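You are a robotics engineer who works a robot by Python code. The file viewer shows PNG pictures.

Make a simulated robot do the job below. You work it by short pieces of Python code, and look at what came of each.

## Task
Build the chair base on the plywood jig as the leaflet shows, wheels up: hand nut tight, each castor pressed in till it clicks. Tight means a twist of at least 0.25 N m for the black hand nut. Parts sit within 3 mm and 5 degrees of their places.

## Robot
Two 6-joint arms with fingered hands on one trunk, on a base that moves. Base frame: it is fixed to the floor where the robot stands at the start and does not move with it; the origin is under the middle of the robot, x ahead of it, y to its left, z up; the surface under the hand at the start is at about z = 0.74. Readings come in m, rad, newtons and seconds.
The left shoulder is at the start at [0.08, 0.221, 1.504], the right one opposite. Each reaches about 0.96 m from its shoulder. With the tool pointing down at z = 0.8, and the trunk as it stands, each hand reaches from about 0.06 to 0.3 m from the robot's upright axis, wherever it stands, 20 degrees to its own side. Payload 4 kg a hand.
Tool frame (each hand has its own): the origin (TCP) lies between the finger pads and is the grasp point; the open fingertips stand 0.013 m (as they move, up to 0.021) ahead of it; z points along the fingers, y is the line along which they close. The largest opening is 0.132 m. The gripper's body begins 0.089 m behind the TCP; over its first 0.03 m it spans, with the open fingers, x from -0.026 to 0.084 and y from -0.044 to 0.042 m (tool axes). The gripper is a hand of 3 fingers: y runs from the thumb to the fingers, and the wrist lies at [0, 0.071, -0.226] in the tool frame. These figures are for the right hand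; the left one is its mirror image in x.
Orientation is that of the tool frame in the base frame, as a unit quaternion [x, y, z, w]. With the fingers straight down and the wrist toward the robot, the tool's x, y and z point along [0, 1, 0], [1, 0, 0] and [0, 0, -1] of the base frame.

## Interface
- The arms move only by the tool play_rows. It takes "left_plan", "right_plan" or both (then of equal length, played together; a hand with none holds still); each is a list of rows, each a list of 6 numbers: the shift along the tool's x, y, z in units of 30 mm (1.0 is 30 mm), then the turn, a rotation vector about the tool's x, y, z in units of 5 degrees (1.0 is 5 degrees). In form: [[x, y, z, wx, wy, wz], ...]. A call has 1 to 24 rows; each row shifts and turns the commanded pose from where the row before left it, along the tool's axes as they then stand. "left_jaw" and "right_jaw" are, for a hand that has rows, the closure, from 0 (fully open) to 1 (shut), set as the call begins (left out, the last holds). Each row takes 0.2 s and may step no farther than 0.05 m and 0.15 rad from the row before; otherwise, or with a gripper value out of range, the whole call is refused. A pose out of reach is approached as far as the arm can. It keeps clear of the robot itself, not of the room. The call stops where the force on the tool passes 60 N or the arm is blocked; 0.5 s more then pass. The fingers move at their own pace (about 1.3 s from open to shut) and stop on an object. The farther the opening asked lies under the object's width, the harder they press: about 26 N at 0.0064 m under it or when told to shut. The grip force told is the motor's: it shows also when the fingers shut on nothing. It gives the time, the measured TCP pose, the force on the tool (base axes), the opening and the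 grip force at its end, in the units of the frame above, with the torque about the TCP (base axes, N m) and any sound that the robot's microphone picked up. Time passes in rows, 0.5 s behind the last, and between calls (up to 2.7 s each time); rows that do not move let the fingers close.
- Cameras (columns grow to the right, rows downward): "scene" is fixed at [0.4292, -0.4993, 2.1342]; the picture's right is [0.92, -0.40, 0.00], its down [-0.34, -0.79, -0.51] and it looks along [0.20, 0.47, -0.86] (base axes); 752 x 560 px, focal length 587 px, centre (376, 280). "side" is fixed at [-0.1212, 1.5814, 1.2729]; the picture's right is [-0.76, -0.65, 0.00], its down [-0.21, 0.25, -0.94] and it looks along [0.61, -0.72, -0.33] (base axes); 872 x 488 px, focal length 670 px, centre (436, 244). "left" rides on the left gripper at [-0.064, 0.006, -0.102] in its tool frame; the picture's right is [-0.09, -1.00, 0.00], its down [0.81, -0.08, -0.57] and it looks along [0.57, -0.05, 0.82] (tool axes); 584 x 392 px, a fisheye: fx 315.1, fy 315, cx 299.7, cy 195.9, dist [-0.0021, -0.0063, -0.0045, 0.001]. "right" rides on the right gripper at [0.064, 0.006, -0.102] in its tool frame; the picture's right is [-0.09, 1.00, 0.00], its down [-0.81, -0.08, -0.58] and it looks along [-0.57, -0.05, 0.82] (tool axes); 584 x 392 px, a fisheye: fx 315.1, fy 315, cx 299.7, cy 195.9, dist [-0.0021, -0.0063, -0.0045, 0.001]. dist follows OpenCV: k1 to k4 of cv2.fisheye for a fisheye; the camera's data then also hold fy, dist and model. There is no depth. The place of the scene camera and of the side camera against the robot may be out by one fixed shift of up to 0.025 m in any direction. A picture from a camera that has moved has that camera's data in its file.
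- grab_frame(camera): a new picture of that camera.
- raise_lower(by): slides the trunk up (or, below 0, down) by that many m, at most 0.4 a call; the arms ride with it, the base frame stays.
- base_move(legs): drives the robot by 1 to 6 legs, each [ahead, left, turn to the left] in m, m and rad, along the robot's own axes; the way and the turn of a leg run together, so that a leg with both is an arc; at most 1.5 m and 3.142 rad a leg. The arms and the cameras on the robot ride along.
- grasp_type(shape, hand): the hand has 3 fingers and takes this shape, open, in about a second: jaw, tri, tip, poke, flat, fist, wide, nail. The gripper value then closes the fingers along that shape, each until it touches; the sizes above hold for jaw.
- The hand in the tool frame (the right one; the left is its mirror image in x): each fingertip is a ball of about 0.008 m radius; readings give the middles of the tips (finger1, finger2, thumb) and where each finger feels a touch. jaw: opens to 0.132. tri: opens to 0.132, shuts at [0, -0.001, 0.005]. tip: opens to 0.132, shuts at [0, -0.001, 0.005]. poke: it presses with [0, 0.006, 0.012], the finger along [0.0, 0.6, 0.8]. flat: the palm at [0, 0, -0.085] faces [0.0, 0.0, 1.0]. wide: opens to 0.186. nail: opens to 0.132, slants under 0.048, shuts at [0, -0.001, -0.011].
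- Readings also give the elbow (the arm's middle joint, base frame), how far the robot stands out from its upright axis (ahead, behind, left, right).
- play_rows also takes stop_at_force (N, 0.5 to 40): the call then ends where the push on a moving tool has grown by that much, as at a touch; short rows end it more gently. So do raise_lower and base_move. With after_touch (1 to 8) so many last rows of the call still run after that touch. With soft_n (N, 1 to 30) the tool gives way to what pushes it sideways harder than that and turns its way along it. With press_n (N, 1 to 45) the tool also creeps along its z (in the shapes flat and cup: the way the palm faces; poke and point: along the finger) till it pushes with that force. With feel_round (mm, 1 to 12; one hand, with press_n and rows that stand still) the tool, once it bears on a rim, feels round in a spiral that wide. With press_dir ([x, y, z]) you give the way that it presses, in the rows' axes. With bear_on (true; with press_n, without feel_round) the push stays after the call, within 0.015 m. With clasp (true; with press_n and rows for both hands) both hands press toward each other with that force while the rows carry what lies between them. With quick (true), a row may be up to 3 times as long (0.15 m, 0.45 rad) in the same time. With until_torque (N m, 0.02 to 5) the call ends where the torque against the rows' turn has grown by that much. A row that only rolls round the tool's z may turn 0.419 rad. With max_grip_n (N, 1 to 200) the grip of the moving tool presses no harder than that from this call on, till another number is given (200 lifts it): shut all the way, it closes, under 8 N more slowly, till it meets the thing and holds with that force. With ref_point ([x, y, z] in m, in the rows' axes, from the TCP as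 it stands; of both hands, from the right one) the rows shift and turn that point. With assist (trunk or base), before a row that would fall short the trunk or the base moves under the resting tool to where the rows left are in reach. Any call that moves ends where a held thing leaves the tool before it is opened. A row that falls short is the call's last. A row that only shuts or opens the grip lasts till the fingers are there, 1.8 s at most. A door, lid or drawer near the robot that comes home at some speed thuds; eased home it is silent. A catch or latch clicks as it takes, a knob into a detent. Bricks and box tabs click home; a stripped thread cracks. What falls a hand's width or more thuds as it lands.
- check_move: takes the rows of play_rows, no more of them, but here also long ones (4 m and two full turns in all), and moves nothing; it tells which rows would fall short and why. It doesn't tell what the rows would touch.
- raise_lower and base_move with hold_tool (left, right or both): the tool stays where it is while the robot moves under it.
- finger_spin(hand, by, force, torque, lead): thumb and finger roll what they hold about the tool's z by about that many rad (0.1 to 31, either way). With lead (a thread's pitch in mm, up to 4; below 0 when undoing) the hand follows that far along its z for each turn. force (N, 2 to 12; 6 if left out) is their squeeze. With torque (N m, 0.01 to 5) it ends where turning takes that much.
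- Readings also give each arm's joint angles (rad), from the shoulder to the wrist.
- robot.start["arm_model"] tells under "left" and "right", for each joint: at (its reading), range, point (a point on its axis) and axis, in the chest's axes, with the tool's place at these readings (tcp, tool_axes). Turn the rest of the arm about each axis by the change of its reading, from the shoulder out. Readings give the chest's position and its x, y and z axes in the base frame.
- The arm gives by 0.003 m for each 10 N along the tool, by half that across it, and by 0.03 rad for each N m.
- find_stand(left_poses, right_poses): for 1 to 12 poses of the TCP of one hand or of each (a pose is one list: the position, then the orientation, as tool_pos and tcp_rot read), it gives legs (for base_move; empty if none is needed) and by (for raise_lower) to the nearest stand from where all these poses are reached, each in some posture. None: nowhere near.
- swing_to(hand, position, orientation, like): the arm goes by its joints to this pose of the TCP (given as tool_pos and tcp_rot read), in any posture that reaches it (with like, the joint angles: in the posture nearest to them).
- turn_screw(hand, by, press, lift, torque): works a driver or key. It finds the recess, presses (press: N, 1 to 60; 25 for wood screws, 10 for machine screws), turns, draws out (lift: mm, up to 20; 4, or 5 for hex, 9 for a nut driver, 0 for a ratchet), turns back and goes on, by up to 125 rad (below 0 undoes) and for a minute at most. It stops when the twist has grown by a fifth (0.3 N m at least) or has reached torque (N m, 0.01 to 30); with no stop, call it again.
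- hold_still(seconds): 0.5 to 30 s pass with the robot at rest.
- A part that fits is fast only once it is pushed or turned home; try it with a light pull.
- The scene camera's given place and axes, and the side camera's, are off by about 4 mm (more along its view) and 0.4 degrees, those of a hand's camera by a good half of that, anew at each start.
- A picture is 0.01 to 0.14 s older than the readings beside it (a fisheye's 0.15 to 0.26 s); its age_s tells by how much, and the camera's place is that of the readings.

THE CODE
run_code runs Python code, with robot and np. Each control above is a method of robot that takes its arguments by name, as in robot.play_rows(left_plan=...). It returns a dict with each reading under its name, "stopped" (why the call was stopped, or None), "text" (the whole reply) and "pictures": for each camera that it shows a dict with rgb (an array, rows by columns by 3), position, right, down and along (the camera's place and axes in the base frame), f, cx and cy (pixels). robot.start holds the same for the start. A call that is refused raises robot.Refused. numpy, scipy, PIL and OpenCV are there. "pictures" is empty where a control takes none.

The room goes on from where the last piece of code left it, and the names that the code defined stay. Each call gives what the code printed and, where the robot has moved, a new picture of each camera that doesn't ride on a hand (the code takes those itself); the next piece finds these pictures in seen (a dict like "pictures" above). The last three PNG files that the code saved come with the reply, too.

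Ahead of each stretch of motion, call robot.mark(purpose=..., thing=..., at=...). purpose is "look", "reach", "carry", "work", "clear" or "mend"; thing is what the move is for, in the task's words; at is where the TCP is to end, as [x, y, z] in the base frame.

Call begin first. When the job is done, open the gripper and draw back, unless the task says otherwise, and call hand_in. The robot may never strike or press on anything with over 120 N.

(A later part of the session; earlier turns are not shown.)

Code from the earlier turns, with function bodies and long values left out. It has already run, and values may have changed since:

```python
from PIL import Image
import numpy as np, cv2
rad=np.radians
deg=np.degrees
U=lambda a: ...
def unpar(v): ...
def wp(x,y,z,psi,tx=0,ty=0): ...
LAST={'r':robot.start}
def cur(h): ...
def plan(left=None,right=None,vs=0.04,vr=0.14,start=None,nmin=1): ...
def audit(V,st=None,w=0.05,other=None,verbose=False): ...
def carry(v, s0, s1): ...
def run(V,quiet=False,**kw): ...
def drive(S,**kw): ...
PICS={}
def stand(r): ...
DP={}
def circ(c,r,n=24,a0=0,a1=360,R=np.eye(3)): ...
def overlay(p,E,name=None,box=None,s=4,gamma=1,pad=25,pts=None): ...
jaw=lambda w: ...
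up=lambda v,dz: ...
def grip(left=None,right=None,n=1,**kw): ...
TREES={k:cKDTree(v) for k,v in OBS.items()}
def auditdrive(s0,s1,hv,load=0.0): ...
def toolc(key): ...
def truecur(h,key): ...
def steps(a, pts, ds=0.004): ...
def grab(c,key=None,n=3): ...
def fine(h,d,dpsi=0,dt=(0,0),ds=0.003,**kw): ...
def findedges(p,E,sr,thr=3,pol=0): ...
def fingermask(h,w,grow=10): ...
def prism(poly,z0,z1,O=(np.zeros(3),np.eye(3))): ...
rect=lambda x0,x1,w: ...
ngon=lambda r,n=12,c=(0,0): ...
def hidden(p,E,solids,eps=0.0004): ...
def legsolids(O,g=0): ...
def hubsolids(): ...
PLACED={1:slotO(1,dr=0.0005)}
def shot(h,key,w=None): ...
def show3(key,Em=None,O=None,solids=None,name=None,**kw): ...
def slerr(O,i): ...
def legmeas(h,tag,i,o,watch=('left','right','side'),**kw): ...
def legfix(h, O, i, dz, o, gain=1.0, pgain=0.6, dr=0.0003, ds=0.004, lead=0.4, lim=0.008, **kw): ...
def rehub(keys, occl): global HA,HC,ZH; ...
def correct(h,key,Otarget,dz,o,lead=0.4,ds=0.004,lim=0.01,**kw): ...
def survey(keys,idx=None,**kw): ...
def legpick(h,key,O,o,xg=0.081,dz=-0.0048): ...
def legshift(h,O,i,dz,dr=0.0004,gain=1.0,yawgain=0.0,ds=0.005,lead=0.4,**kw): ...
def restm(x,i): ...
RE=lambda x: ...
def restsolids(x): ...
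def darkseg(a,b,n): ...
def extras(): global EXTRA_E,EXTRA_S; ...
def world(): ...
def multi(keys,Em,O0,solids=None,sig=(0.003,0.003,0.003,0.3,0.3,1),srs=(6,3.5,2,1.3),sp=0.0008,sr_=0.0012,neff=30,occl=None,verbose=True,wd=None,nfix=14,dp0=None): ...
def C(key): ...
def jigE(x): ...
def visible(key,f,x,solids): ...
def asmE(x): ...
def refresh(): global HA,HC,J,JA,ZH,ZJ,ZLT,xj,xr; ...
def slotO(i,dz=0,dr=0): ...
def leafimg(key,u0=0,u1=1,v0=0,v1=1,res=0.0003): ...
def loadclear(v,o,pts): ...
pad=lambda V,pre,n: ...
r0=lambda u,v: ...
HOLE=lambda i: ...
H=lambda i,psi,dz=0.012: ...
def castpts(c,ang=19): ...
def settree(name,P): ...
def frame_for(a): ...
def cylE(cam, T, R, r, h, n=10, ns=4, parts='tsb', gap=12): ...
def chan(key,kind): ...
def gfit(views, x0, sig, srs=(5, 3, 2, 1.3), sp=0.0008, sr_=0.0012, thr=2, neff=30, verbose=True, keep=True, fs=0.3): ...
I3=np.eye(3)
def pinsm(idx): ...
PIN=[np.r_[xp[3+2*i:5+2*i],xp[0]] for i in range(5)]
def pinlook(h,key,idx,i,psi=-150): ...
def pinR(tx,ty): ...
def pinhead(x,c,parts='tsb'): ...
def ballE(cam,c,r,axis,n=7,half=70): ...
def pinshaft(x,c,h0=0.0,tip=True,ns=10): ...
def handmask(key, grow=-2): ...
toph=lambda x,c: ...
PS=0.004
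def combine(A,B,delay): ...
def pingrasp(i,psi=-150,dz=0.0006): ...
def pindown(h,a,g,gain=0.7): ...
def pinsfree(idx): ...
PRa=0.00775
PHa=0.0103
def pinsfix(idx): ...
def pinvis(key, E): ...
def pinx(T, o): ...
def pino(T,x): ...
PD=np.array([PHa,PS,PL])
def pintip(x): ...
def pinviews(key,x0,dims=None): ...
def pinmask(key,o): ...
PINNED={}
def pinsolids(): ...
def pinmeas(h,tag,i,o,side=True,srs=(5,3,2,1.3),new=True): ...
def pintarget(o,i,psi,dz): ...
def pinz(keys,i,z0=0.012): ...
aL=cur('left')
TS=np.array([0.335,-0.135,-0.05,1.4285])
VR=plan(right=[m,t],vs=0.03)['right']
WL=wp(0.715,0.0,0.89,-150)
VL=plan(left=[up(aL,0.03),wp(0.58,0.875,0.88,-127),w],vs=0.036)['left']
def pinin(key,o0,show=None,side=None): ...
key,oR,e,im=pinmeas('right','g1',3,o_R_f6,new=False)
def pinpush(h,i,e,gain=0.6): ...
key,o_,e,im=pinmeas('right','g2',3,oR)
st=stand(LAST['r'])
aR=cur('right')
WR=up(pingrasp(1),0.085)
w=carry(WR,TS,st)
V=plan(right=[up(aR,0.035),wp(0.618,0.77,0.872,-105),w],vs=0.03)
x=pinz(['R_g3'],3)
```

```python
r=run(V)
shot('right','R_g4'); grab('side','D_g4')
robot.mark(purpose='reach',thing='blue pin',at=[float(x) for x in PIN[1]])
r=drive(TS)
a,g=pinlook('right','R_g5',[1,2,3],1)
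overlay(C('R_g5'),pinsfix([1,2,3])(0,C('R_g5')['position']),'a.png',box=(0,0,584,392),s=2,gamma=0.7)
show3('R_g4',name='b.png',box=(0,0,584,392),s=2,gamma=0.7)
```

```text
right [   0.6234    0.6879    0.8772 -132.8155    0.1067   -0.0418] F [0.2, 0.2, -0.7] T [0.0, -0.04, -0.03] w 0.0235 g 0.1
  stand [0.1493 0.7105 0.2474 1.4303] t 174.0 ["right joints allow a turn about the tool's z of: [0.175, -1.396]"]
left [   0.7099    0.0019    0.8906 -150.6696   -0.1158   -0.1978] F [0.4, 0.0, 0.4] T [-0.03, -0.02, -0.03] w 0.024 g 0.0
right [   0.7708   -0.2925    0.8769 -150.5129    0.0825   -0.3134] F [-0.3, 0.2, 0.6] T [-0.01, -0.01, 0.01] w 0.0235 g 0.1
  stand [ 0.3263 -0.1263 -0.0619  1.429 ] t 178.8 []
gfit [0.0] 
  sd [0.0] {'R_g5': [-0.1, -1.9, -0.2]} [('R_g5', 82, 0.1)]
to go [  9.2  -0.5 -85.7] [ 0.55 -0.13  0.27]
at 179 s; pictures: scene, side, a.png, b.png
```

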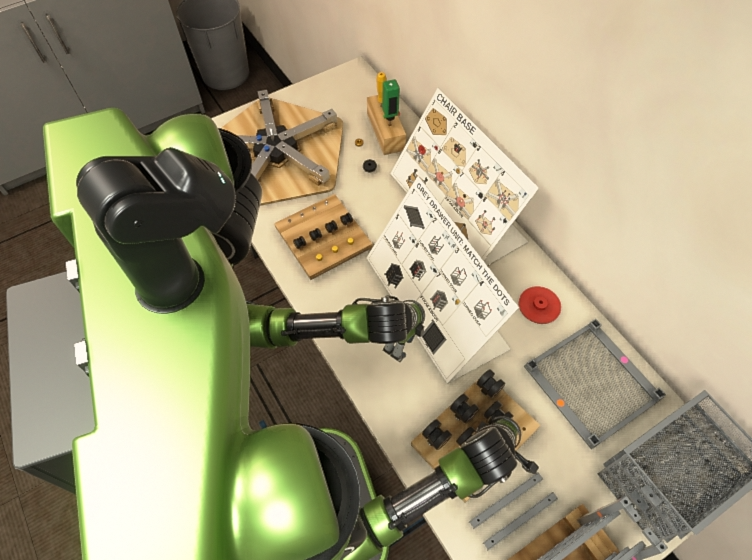

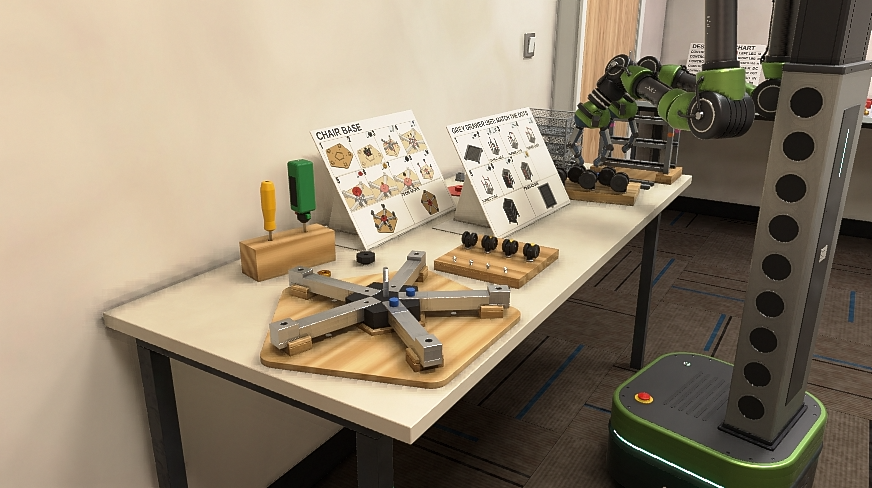

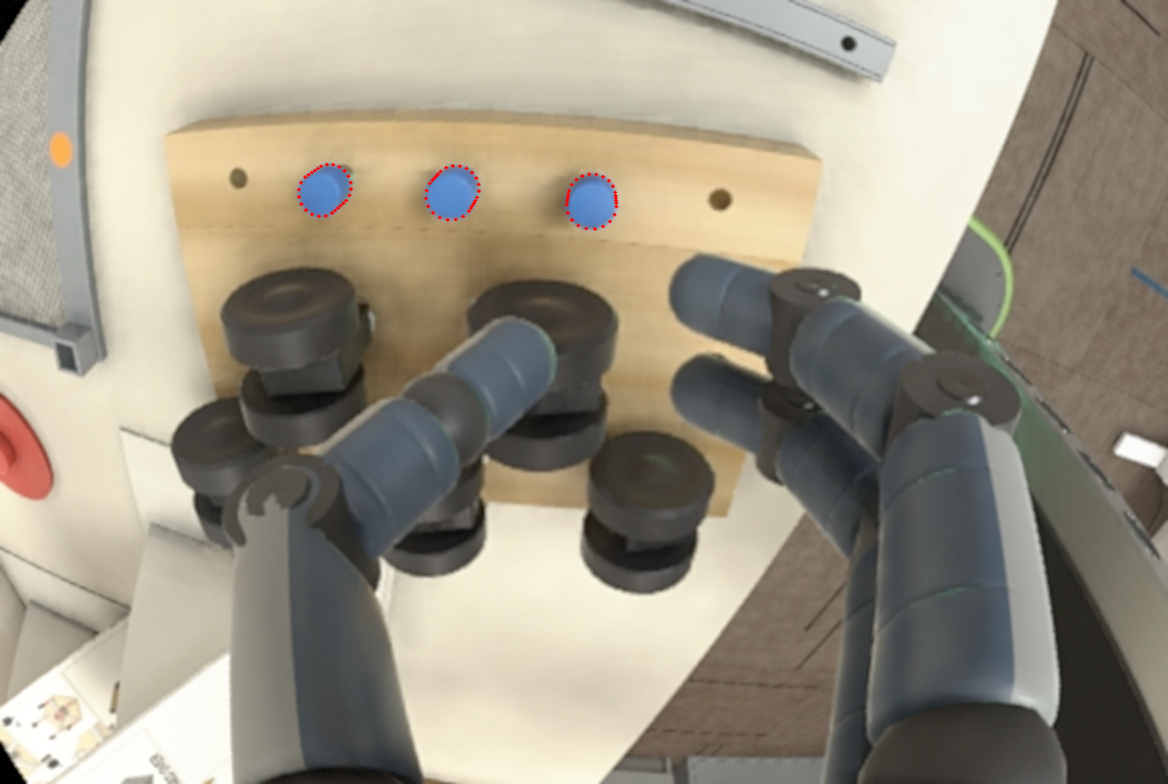

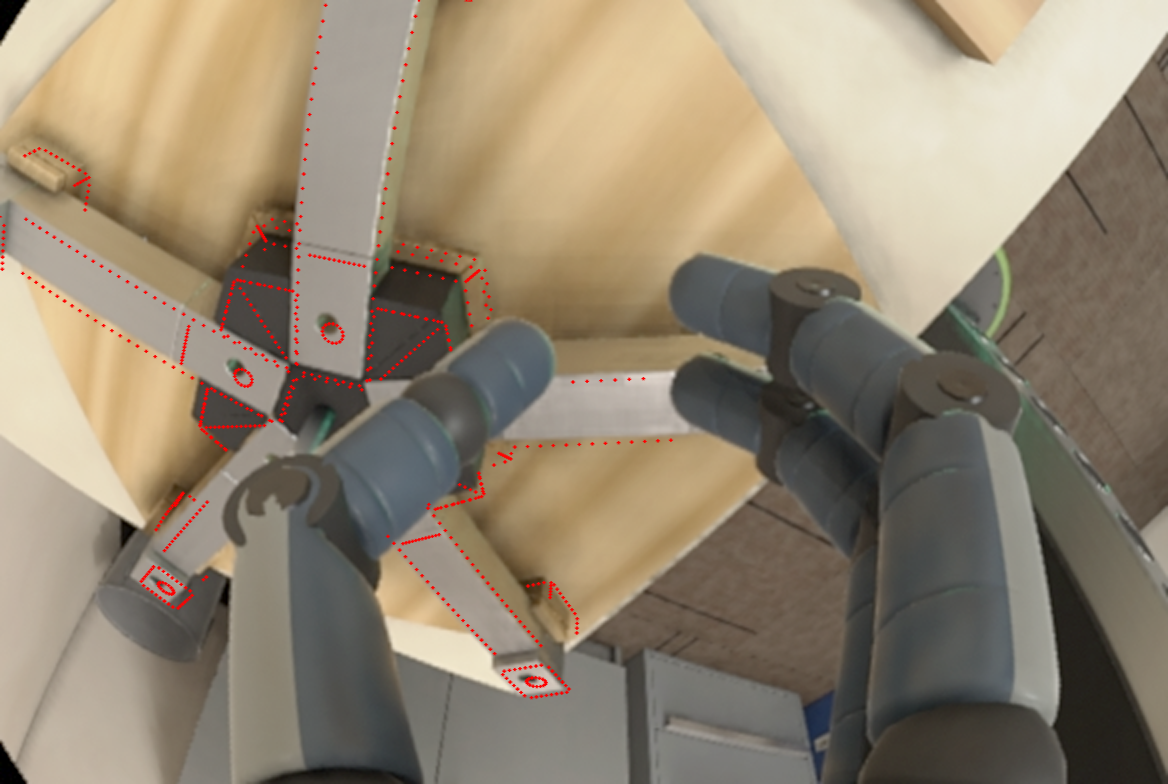

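```python
xh=gfit([('R_g5','blue',pinsfix([1,2,3])),('R_g5','rgb',lambda x,c:np.vstack([circ(np.r_[PIN[i][:2],x[0]],x[1],14) for i in (0,4)]))],[0.766,0.0045],[0.003,0.001],sp=0.0015,sr_=0.001)
ZTRAY=xh[0]; RTRAY=xh[1]
def pinlook(h,key,idx,i,psi=-150,holes=()):
    shot(h,key); PICS[key]['mask']=fingermask(h,LAST['r'][h+'_gripper_width'],grow=2)
    vw=[(key,'blue',pinsfix(idx))]
    if holes: vw.append((key,'rgb',lambda x,c:np.vstack([circ(np.r_[PIN[j][:2],ZTRAY],RTRAY,14) for j in holes])))
    gfit(vw,[0],[1e-6],sp=0.0015,sr_=0.001,srs=(7,4,2.5,1.5))
    a=truecur(h,key); g=pingrasp(i,psi); print('to go',((g-a)[:3]*1e3).round(1),(g-a)[3:].round(2),'in tool',(unpar(a)[1].T@(g-a)[:3]*1e3).round(1)); return a,g
a=truecur('right','R_g5'); g=pingrasp(1)
m=up(g,0.04); m[:2]+=0.1*(a-g)[:2]
V=plan(right=[m,up(g,0.017)],start={'right':a},vs=0.022); audit(V,w=0.022)
r=run(V)
a,g=pinlook('right','R_g6',[1,2,3],1,holes=(4,))
r=pindown('right',a,g,0.6)
a,g=pinlook('right','R_g7',[1,2,3],1,holes=(4,))
overlay(C('R_g7'),pinsfix([1,2,3])(0,C('R_g7')['position']),'a.png',box=(0,60,450,260),s=3,gamma=0.7)
```

```text
gfit [0.768, 0.004] 
  sd [0.0002, 0.0] {'R_g5': [-0.0, -1.8, -0.3]} [('R_g5', 82, 0.1), ('R_g5', 28, 0.09)]
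right: 5 rows, joint margin 0.32 (row 0, joint 5), max step 0.07, clear 0.015 castors (row 5), end q [-0.13 -0.15  1.8   0.34 -1.03  2.6 ]
   arm gap 0.186 (row 0)
right [   0.7788   -0.2947    0.8095 -150.0015   -0.0154   -0.2558] F [0.4, -0.6, 0.7] T [-0.02, 0.04, -0.03] w 0.0235 g 0.1
  stand [ 0.3266 -0.1268 -0.0619  1.4292] t 180.2 ["right joints allow a turn about the tool's z of: [0.175, -1.745]"]
gfit [0.0] 
  sd [0.0] {'R_g6': [0.0, 1.6, 0.9]} [('R_g6', 77, 0.1), ('R_g6', 14, 0.21)]
to go [  0.3  -0.9 -19. ] [0.06 0.06 0.21] in tool [ 0.9  0.1 19. ]
right [   0.7799   -0.2956    0.7904 -150.1006   -0.0156   -0.2556] F [0.0, 0.0, -0.8] T [0.04, 0.0, 0.02] w 0.0235 g 0.0
  stand [ 0.3267 -0.1268 -0.0619  1.4292] t 181.6 ["right joints allow a turn about the tool's z of: [0.175, -1.745]"]
gfit [0.0] 
  sd [0.0] {'R_g7': [0.1, 0.1, 0.5]} [('R_g7', 80, 0.14), ('R_g7', 14, 0.22)]
to go [-1.   0.2 -0.2] [0.1  0.01 0.19] in tool [-0.7  0.8  0.2]
at 182 s; pictures: scene, side, a.png
```

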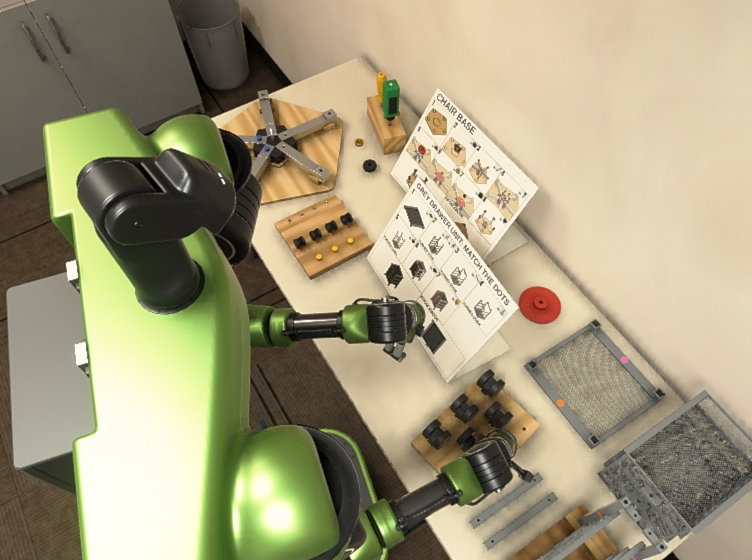

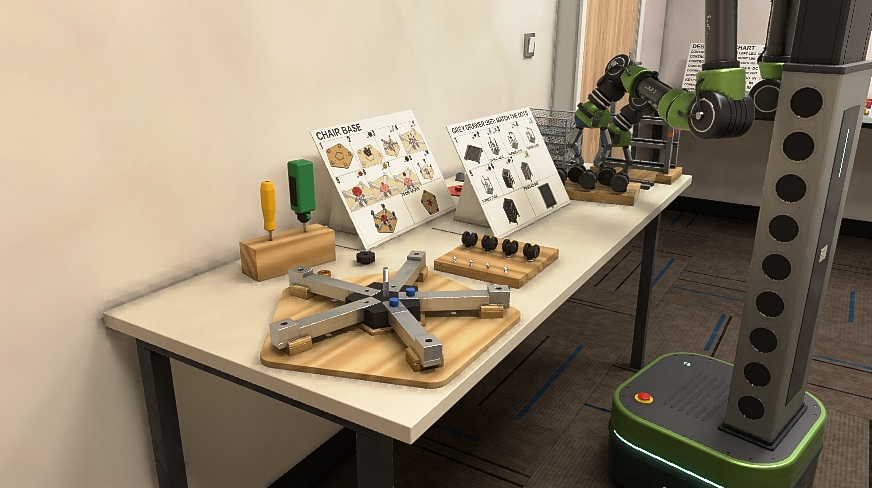

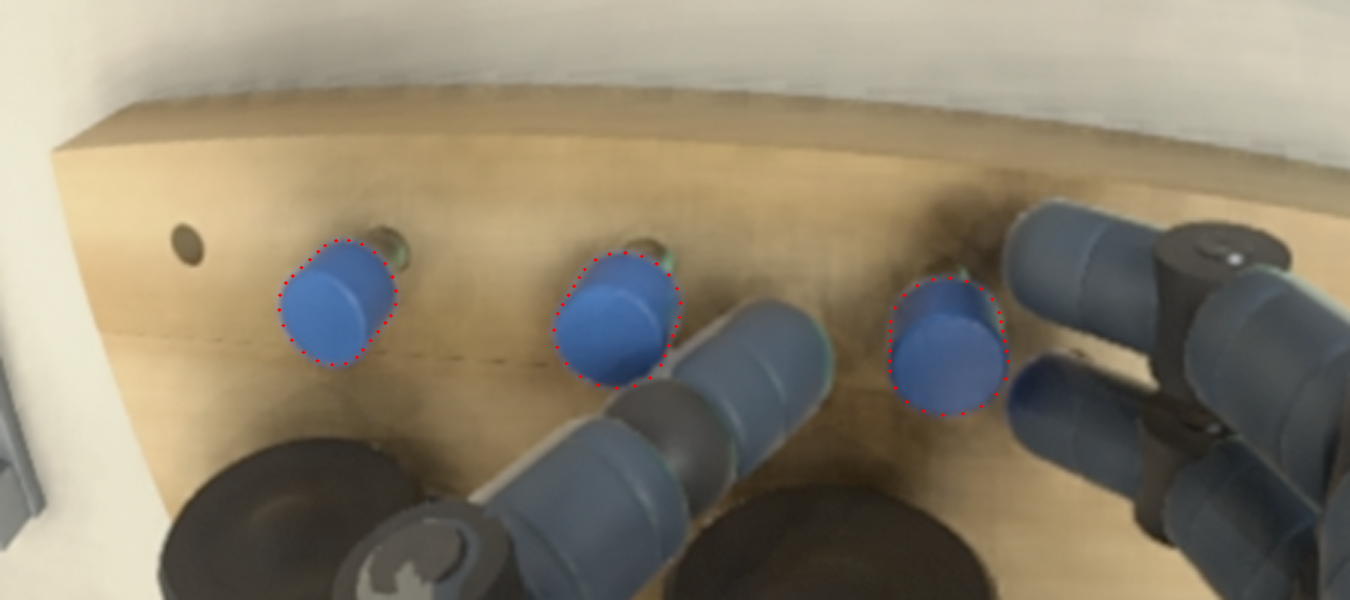

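```python
d=(g-a)[:3]*np.array([0.6,0.6,1])+[0,0,-0.0013]
r=fine('right',d,quiet=True)
r=grip(right=1.0,n=1,max_grip_n=10)
assert 0.003<r['right_gripper_width']<0.011
st=stand(LAST['r']); aR=cur('right')
WR2=wp(0.62,-0.36,0.905,-148)
V0=steps(aR,[up(aR,0.004),up(aR,0.028)],0.008)
V1=plan(right=[up(aR,0.065),wp(0.72,-0.32,0.895,-149),WR2],start={'right':V0[-1]})['right']
VR=np.vstack([V0,V1[1:]])
g=pingrasp(3,-150)
VL=plan(left=[wp(0.74,-0.14,0.893,-150),wp(0.825,-0.245,0.88,-150),up(g,0.05),up(g,0.018)],vs=0.036)['left']
for dl in (5,6,7,8):
    V=combine(('right',VR),('left',VL),dl); audit(V,w=0.022)
```

```text
right [   0.7808   -0.2943    0.7882 -150.0015   -0.0154   -0.2558] F [-0.9, -0.8, -0.2] T [0.02, 0.01, -0.01] w 0.0081 g 7.8
  stand [ 0.3266 -0.1268 -0.0619  1.4292] t 183.8 ["right joints allow a turn about the tool's z of: [0.175, -1.745]", 'right_touch: [[0.0077, 0.0087, 0.0044], [-0.0063, 0.0076, 0.0048], [-0.0002, -0.0038, 0.0043]]']
  tips [[0.0118, 0.0131, 0.0045], [-0.0126, 0.01, 0.0053], [-0.0005, -0.0106, 0.0022]]
right: 18 rows, joint margin 0.19 (row 13, joint 2), max step 0.12, clear 0.013 castors (row 2), end q [ 0.2  -0.56  2.38  0.51 -1.33  2.32]
left: 18 rows, joint margin 0.34 (row 11, joint 4), max step 0.18, clear 0.015 castors (row 18), end q [-0.73  0.49  0.97 -0.7  -1.32 -1.7 ]
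   arm gap 0.068 (row 12)
right: 19 rows, joint margin 0.19 (row 13, joint 2), max step 0.12, clear 0.013 castors (row 2), end q [ 0.2  -0.56  2.38  0.51 -1.33  2.32]
left: 19 rows, joint margin 0.34 (row 12, joint 4), max step 0.18, clear 0.015 castors (row 19), end q [-0.73  0.49  0.97 -0.7  -1.32 -1.7 ]
   arm gap 0.070 (row 14)
right: 20 rows, joint margin 0.19 (row 13, joint 2), max step 0.12, clear 0.013 castors (row 2), end q [ 0.2  -0.56  2.38  0.51 -1.33  2.32]
left: 20 rows, joint margin 0.34 (row 13, joint 4), max step 0.18, clear 0.015 castors (row 20), end q [-0.73  0.49  0.97 -0.7  -1.32 -1.7 ]
   arm gap 0.070 (row 15)
right: 21 rows, joint margin 0.19 (row 13, joint 2), max step 0.12, clear 0.013 castors (row 2), end q [ 0.2  -0.56  2.38  0.51 -1.33  2.32]
left: 21 rows, joint margin 0.34 (row 14, joint 4), max step 0.18, clear 0.015 castors (row 21), end q [-0.73  0.49  0.97 -0.7  -1.32 -1.7 ]
   arm gap 0.070 (row 16)
at 184 s; pictures: scene, side
```

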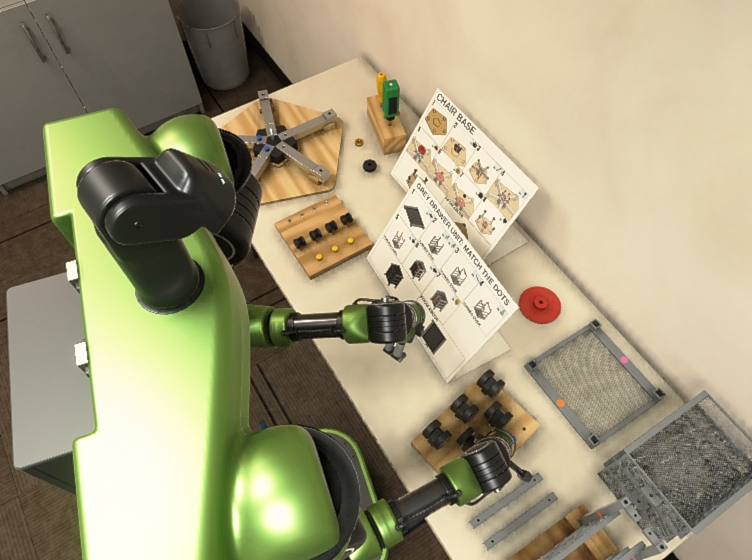

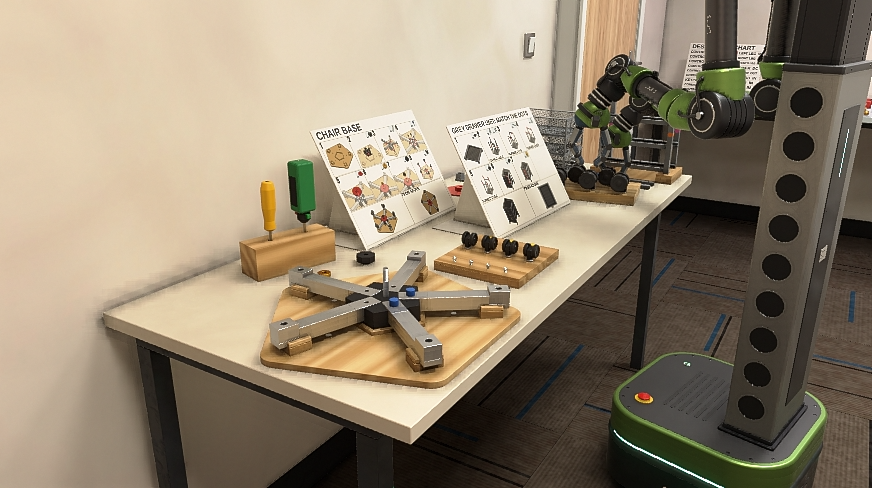

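```python
V=combine(('right',VR),('left',VL),6)
robot.mark(purpose='reach',thing='blue pin',at=[float(x) for x in PIN[3]])
r=run(V)
shot('right','R_g8',w=0.012); oR,imR=pinin('R_g8',(np.array([0,0.0036,-0.001]),np.array([0,0.03,-1.])))
a,g=pinlook('left','L_g8',[2,3],3,holes=(0,1,4))
overlay(C('L_g8'),pinsfix([2,3])(0,C('L_g8')['position']),'a.png',box=(0,0,584,392),s=2,gamma=0.7)
Image.fromarray(imR).save('b.png')
```

```text
right [   0.6203   -0.3611    0.9035 -148.2538   -0.1329    0.4674] F [0.1, 0.6, -1.0] T [-0.01, 0.0, 0.0] w 0.0079 g 9.8
left [   0.8668   -0.2631    0.8096 -150.1006   -0.1565   -0.0418] F [-0.4, -0.1, 0.8] T [0.0, 0.03, 0.01] w 0.024 g 0.1
  stand [ 0.3274 -0.1289 -0.0619  1.4289] t 188.9 ["left joints allow a turn about the tool's z of: [1.047, -0.873]", "right joints allow a turn about the tool's z of: [0.349, 0.0]", 'right_touch: [[0.0068, 0.0087, 0.0037], [-0.0061, 0.007, 0.0049], [-0.0008, -0.0045, 0.0022]]']
R_g8 pin top in hand [ 0.1  3.8 -1.2] lean [0.3 1.3] tip [-0.2  2.9 42.8]
gfit [0.0] 
  sd [0.0] {'L_g8': [-0.3, 0.0, -0.6]} [('L_g8', 34, 0.19), ('L_g8', 40, 0.35)]
to go [ -2.1  -3.6 -17.8] [0.13 0.2  0.06] in tool [ 2.1  3.6 17.9]
at 189 s; pictures: scene, side, a.png, b.png
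```

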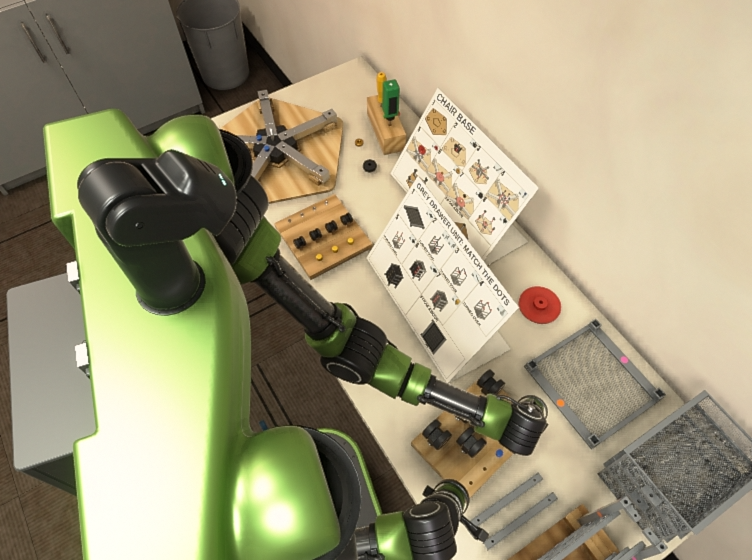

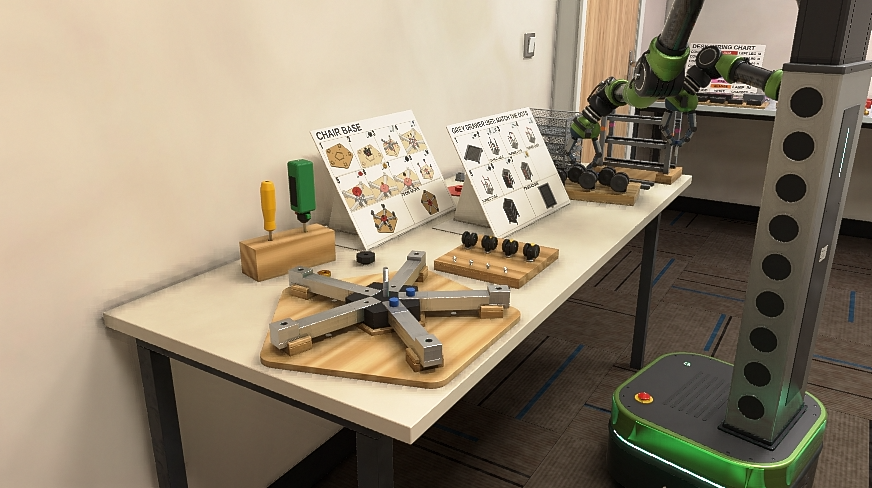

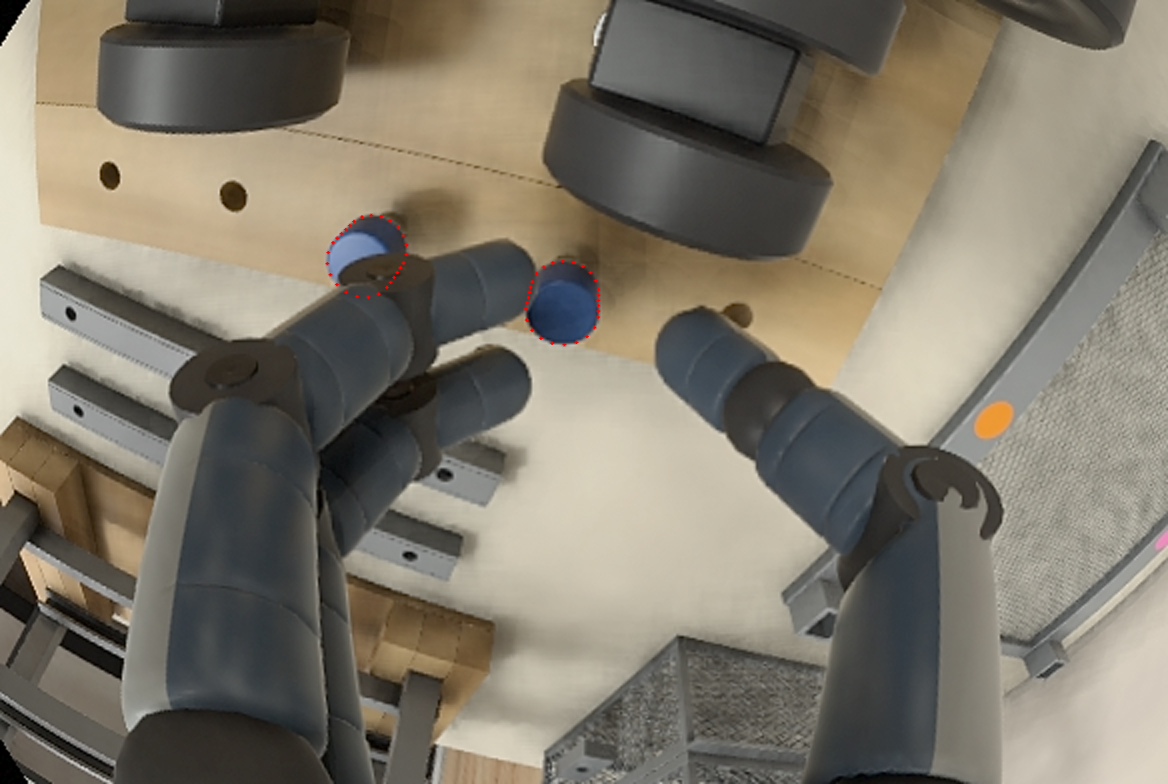

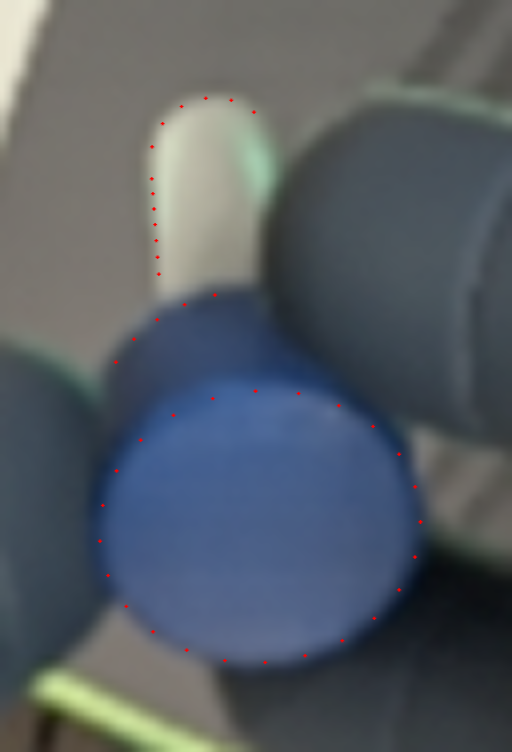

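```python
r=pindown('left',a,g,0.85)
a,g=pinlook('left','L_g9',[2,3],3,holes=(0,1,4))
overlay(C('L_g9'),pinsfix([2,3])(0,C('L_g9')['position']),'a.png',box=(0,60,450,260),s=3,gamma=0.7)
```

```text
left [   0.8648   -0.2667    0.793  -150.1006   -0.1565   -0.0418] F [0.2, -0.1, -0.6] T [-0.02, 0.01, -0.02] w 0.024 g 0.0
  stand [ 0.3274 -0.129  -0.0619  1.4289] t 190.4 ["left joints allow a turn about the tool's z of: [1.047, -0.698]"]
gfit [0.0] 
  sd [0.0] {'L_g9': [0.2, 0.6, 2.2]} [('L_g9', 40, 0.13), ('L_g9', 42, 0.42)]
to go [ 0.1  1.  -4.5] [0.14 0.23 0.08] in tool [-0.8 -0.6  4.5]
at 190 s; pictures: scene, side, a.png
```

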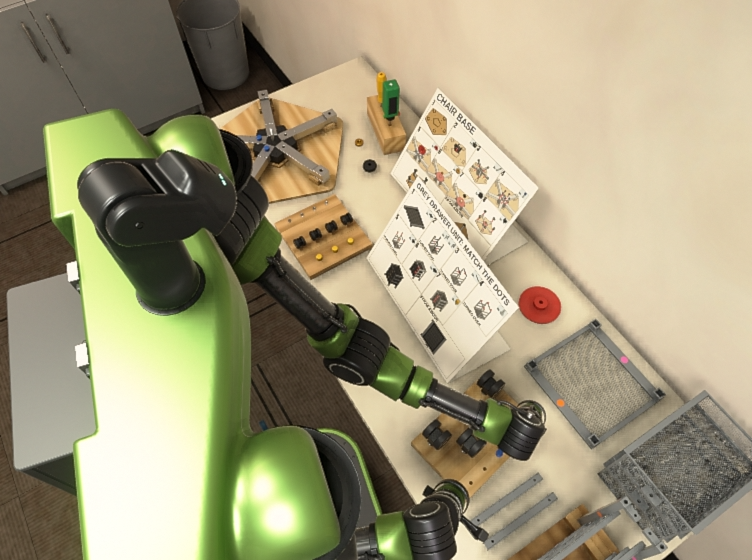

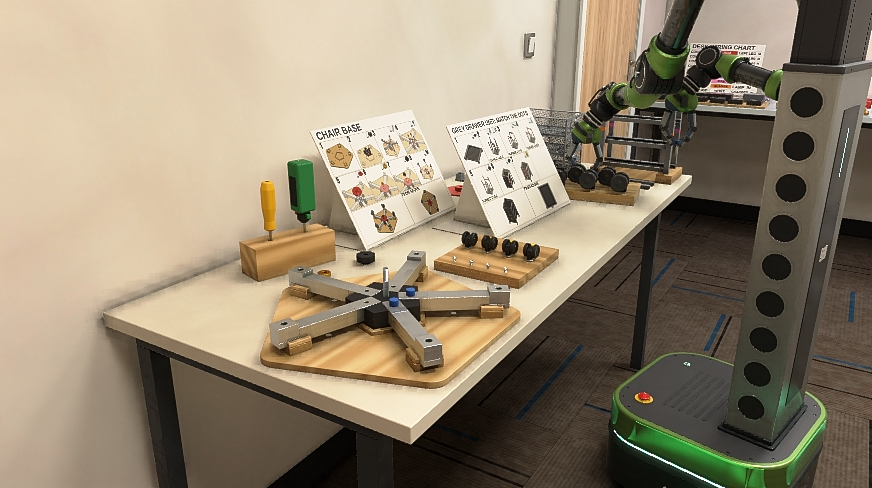

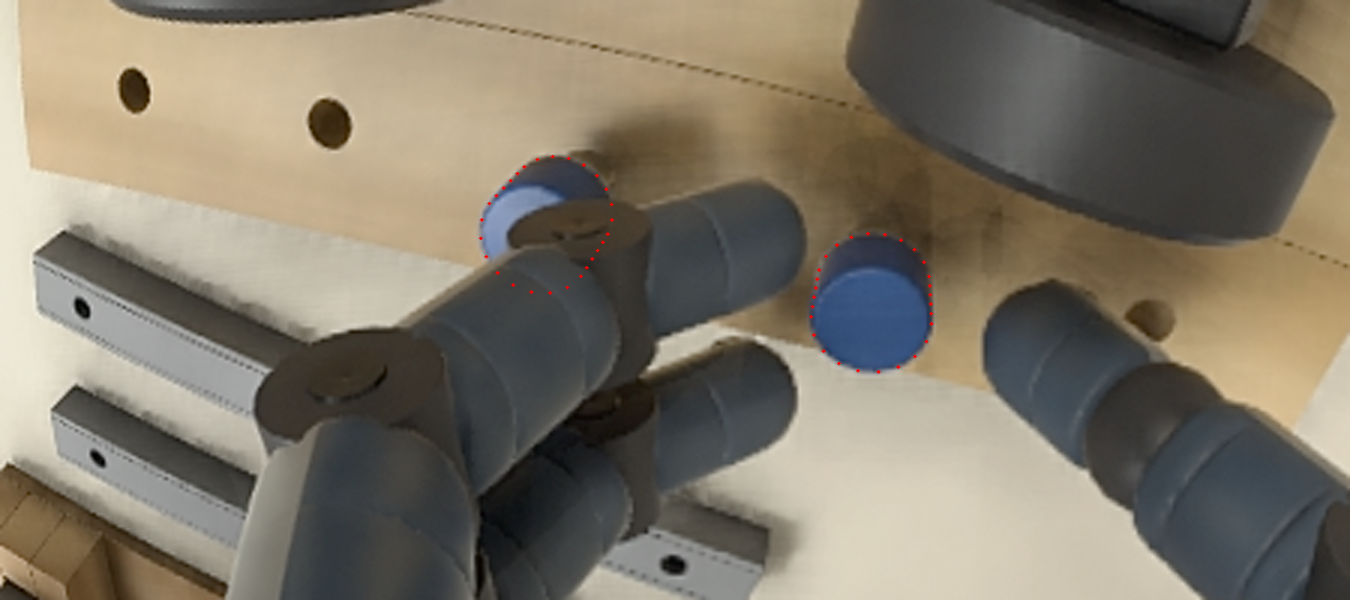

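```python
r=fine('left',[0,0.0003,-0.0028],quiet=True)
a,g=pinlook('left','L_h0',[2,3],3,holes=(0,1,4))
e=unpar(a)[1].T@(g-a)[:3]
if abs(e[0])<0.0013 and abs(e[1])<0.0016 and -0.0028<e[2]<0.0006:
    r=grip(left=1.0,n=1,max_grip_n=10)
```

```text
gfit [0.0] 
  sd [0.0] {'L_h0': [0.7, 0.4, 1.8]} [('L_h0', 39, 0.15), ('L_h0', 38, 0.52)]
to go [ 0.4  1.1 -1.3] [0.11 0.19 0.07] in tool [-0.7 -0.9  1.3]
at 191 s; pictures: scene, side
```

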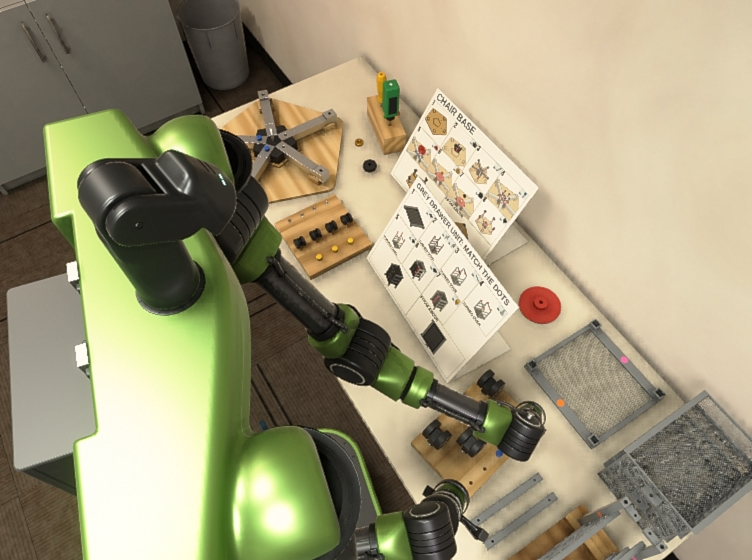

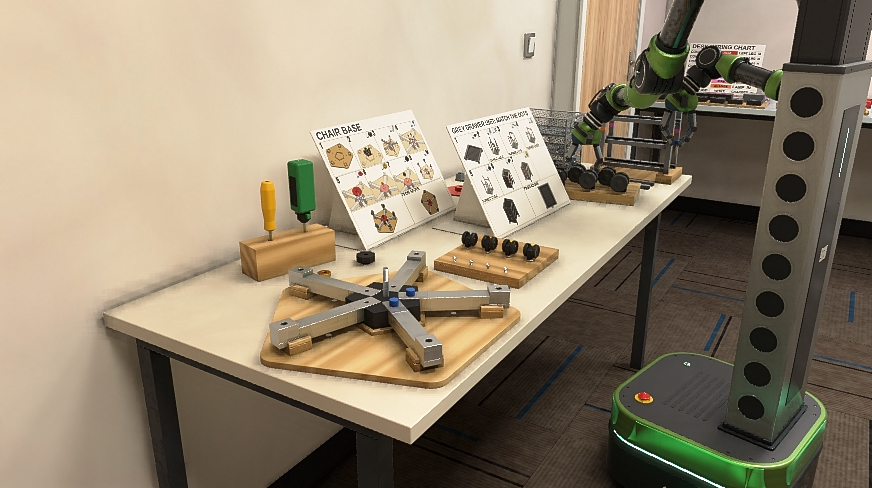

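```python
r=fine('left',[0.0002,0.0005,-0.0018],quiet=True)
a,g=pinlook('left','L_h1',[2,3],3,holes=(0,1,4))
e=unpar(a)[1].T@(g-a)[:3]
assert abs(e[0])<0.0015 and abs(e[1])<0.0018 and -0.003<e[2]<0.0008
r=grip(left=1.0,n=1,max_grip_n=10)
st=stand(LAST['r']); JS=np.array([0.165,0.70,0.205,1.4285])
hl=wp(*(PLACED[1][0][:2]-0.075*U(12)),0.905,-155); tL=carry(hl,JS,st); print(tL)
a=cur('left')
V0=steps(a,[up(a,0.004),up(a,0.028)],0.008)
V1=plan(left=[up(a,0.07),wp(0.83,-0.21,0.90,-156),tL],start={'left':V0[-1]})['left']
V={'left':np.vstack([V0,V1[1:]])}; audit(V,w=0.01)
print('tip clear',min(TREES['castors'].query(v[:3]-[0,0,0.046])[0] for v in V['left']))
auditdrive(st,JS,{'left':tL,'right':cur('right')})
```

```text
gfit [0.0] 
  sd [0.0] {'L_h1': [-0.2, 0.0, 1.5]} [('L_h1', 39, 0.13), ('L_h1', 40, 0.49)]
to go [0.4 1.3 1.5] [0.11 0.21 0.06] in tool [-0.9 -1.  -1.5]
left [   0.8646   -0.2678    0.7886 -150.1006   -0.1565   -0.0418] F [0.9, 0.3, -0.1] T [0.0, 0.0, 0.0] w 0.0073 g 7.8
  stand [ 0.3274 -0.129  -0.0619  1.4289] t 192.7 ["left joints allow a turn about the tool's z of: [1.047, -0.524]", 'left_touch: [-, [0.0065, 0.0044, 0.0065], [0.0002, -0.0057, 0.0038]]']
  tips [[-0.0125, 0.0123, 0.0052], [0.0121, 0.0098, 0.0061], [0.0009, -0.0142, 0.0039]]
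[   0.7721   -0.0945    0.9054 -170.2944    0.        0.    ]
left: 14 rows, joint margin 0.47 (row 9, joint 4), max step 0.18, clear 0.014 castors (row 0), end q [-0.54 -0.08  2.01 -0.47 -1.41 -2.42]
   arm gap 0.072 (row 0)
tip clear 0.02025676248113206
left drive clear (np.float64(0.06324332860788477), 'leafD') tcp to obstacles 0.077
right drive clear (np.float64(0.07095572323258342), 'rack') tcp to obstacles 0.094
  base to table leg 0.033 edge 0.235
at 193 s; pictures: scene, side
```

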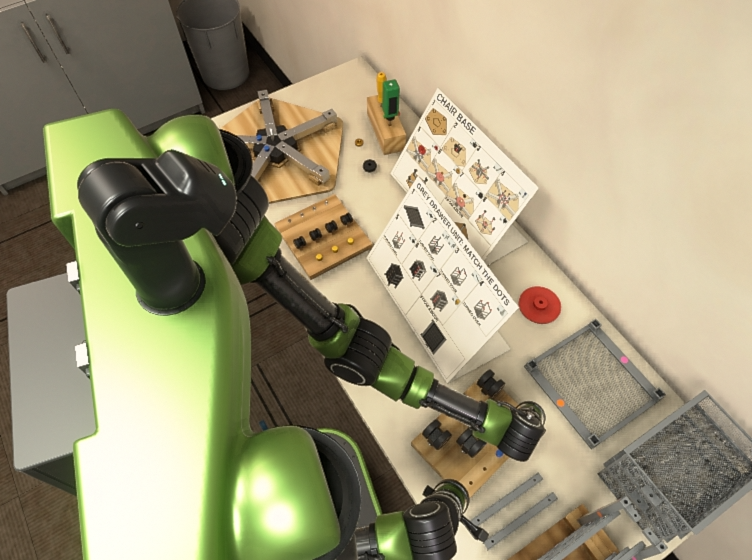

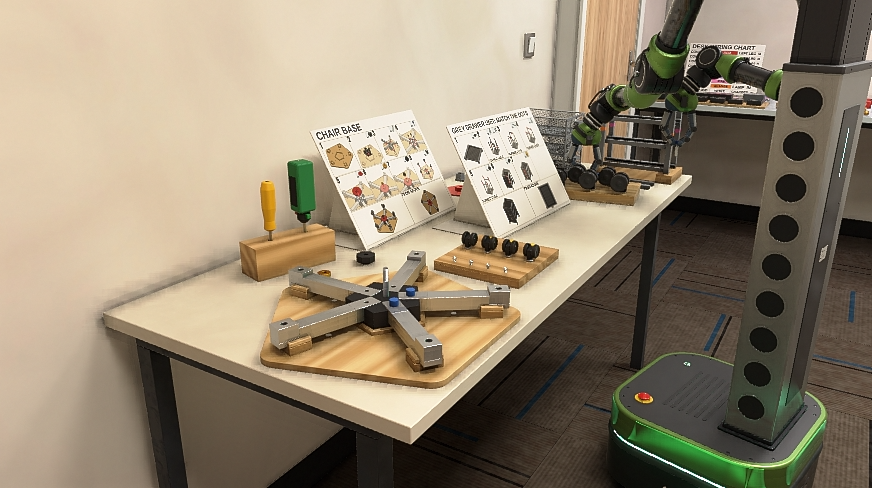

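```python
shot('left','L_h2',w=0.012)
rr=robot.grab_frame(camera='left'); print(rr['text'][:900])
overlay(C('L_h2'),None,'a.png',box=(210,90,380,230),s=6,gamma=0.7)
```

```text
taken
at 193 s; pictures: a.png
```

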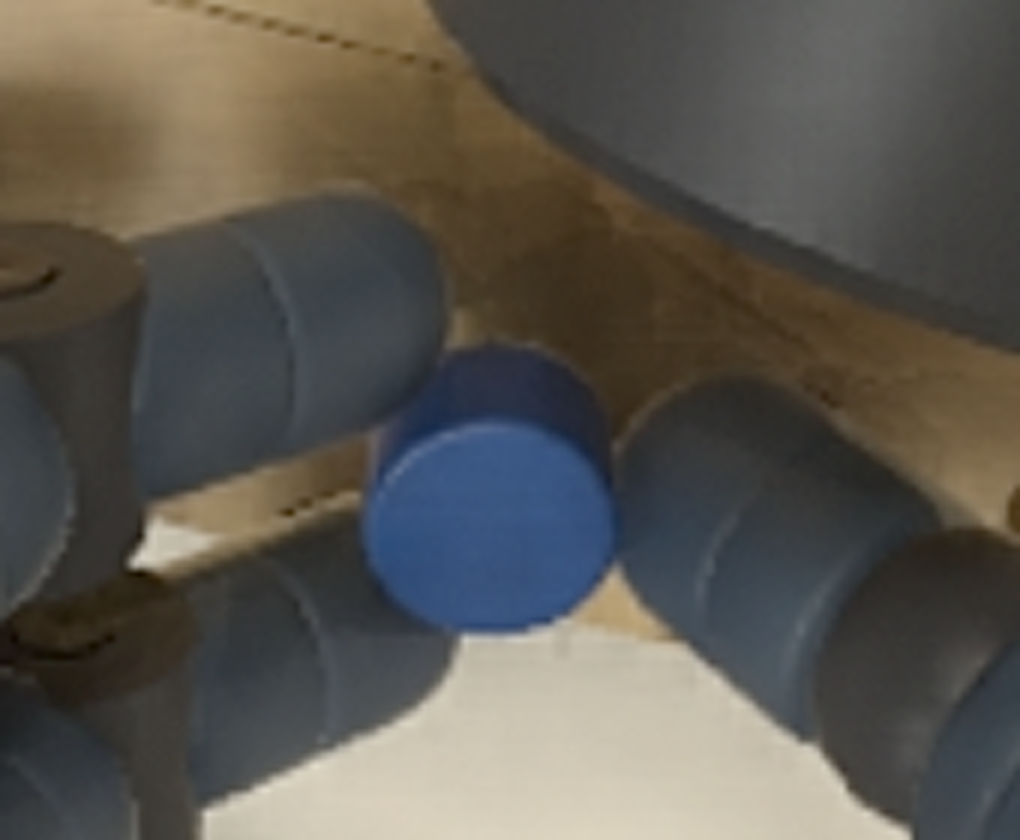

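```python
robot.mark(purpose='carry',thing='blue pin',at=[float(x) for x in HOLE(1)+[0,0,0.013]])
r=grip(left=1.0,n=2)
print(r['left_touch'])
assert all(t is not None and t!='-' for t in r['left_touch']), 'touch'
r=run(V)
shot('left','L_h3',w=0.012); oL,imL=pinin('L_h3',(np.array([0,0.0036,-0.001]),np.array([0,0.03,-1.])))
Image.fromarray(imL).save('b.png')
assert r['left_gripper_width']>0.003 and not r['stopped']
r=drive(JS)
key,oL,e,im=pinmeas('left','h4',1,oL,srs=(7,4,2.5,1.5))
show3(key,name='a.png',box=(0,0,584,392),s=2,gamma=0.7)
```

```text
left [   0.8646   -0.2676    0.7885 -150.1006   -0.1565   -0.0418] F [0.3, -0.3, -0.4] T [-0.01, 0.05, -0.01] w 0.0074 g 7.5
  stand [ 0.3274 -0.1289 -0.0619  1.4289] t 193.3 ["left joints allow a turn about the tool's z of: [1.047, -0.524]", 'left_touch: [[-0.0083, 0.0083, 0.0048], [0.006, 0.0058, 0.0044], [-0.0006, -0.0044, 0.0039]]']
  tips [[-0.0125, 0.0123, 0.0052], [0.0119, 0.0082, 0.0053], [-0.0002, -0.0112, 0.0029]]
[[-0.0083, 0.0083, 0.0048], [0.006, 0.0058, 0.0044], [-0.0006, -0.0044, 0.0039]]
left [   0.7721   -0.0933    0.9049 -170.0219    0.3088    0.1896] F [0.0, 0.1, -0.2] T [0.0, 0.0, -0.02] w 0.007 g 7.0
  stand [ 0.3258 -0.1275 -0.0619  1.4283] t 196.8 ["left joints allow a turn about the tool's z of: [0.524, -1.047]", 'left_touch: [[-0.008, 0.0088, 0.0057], [0.0059, 0.0046, 0.0054], [-0.0015, -0.0051, 0.0041]]']
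L_h3 pin top in hand [-0.   2.7 -1.7] lean [1.6 2.4] tip [-1.2  0.9 42.3]
left [   0.5776    0.866     0.9052 -153.5978    0.       -0.    ] F [0.1, -0.1, -0.2] T [-0.01, -0.01, -0.01] w 0.0069 g 6.5
right [   0.5049    0.5667    0.9038 -131.8364   -0.3054    0.4848] F [-0.4, 0.1, -0.5] T [-0.02, -0.05, 0.03] w 0.0078 g 9.8
  stand [0.1607 0.7071 0.2211 1.4296] t 201.5 ['left_touch: [[-0.0083, 0.0075, 0.0037], [0.0064, 0.005, 0.0061], [-0.0017, -0.0056, 0.0046]]', 'right_touch: [[0.0074, 0.0091, 0.0038], [-0.0057, 0.0075, 0.0054], [-0.0002, -0.0047, 0.0029]]']
L_h4 pin top in hand [-0.   2.5 -1.9] lean [1.8 2. ] tip [-1.4  1.  42. ]
dp [-1.1  0.5 -0.1] tip - hole [-83.1   1.4  66.6] lean [-1.  -2.5] | leg hole - hub hole [ 0.2 -0.7]
at 202 s; pictures: scene, side, b.png, a.png
```

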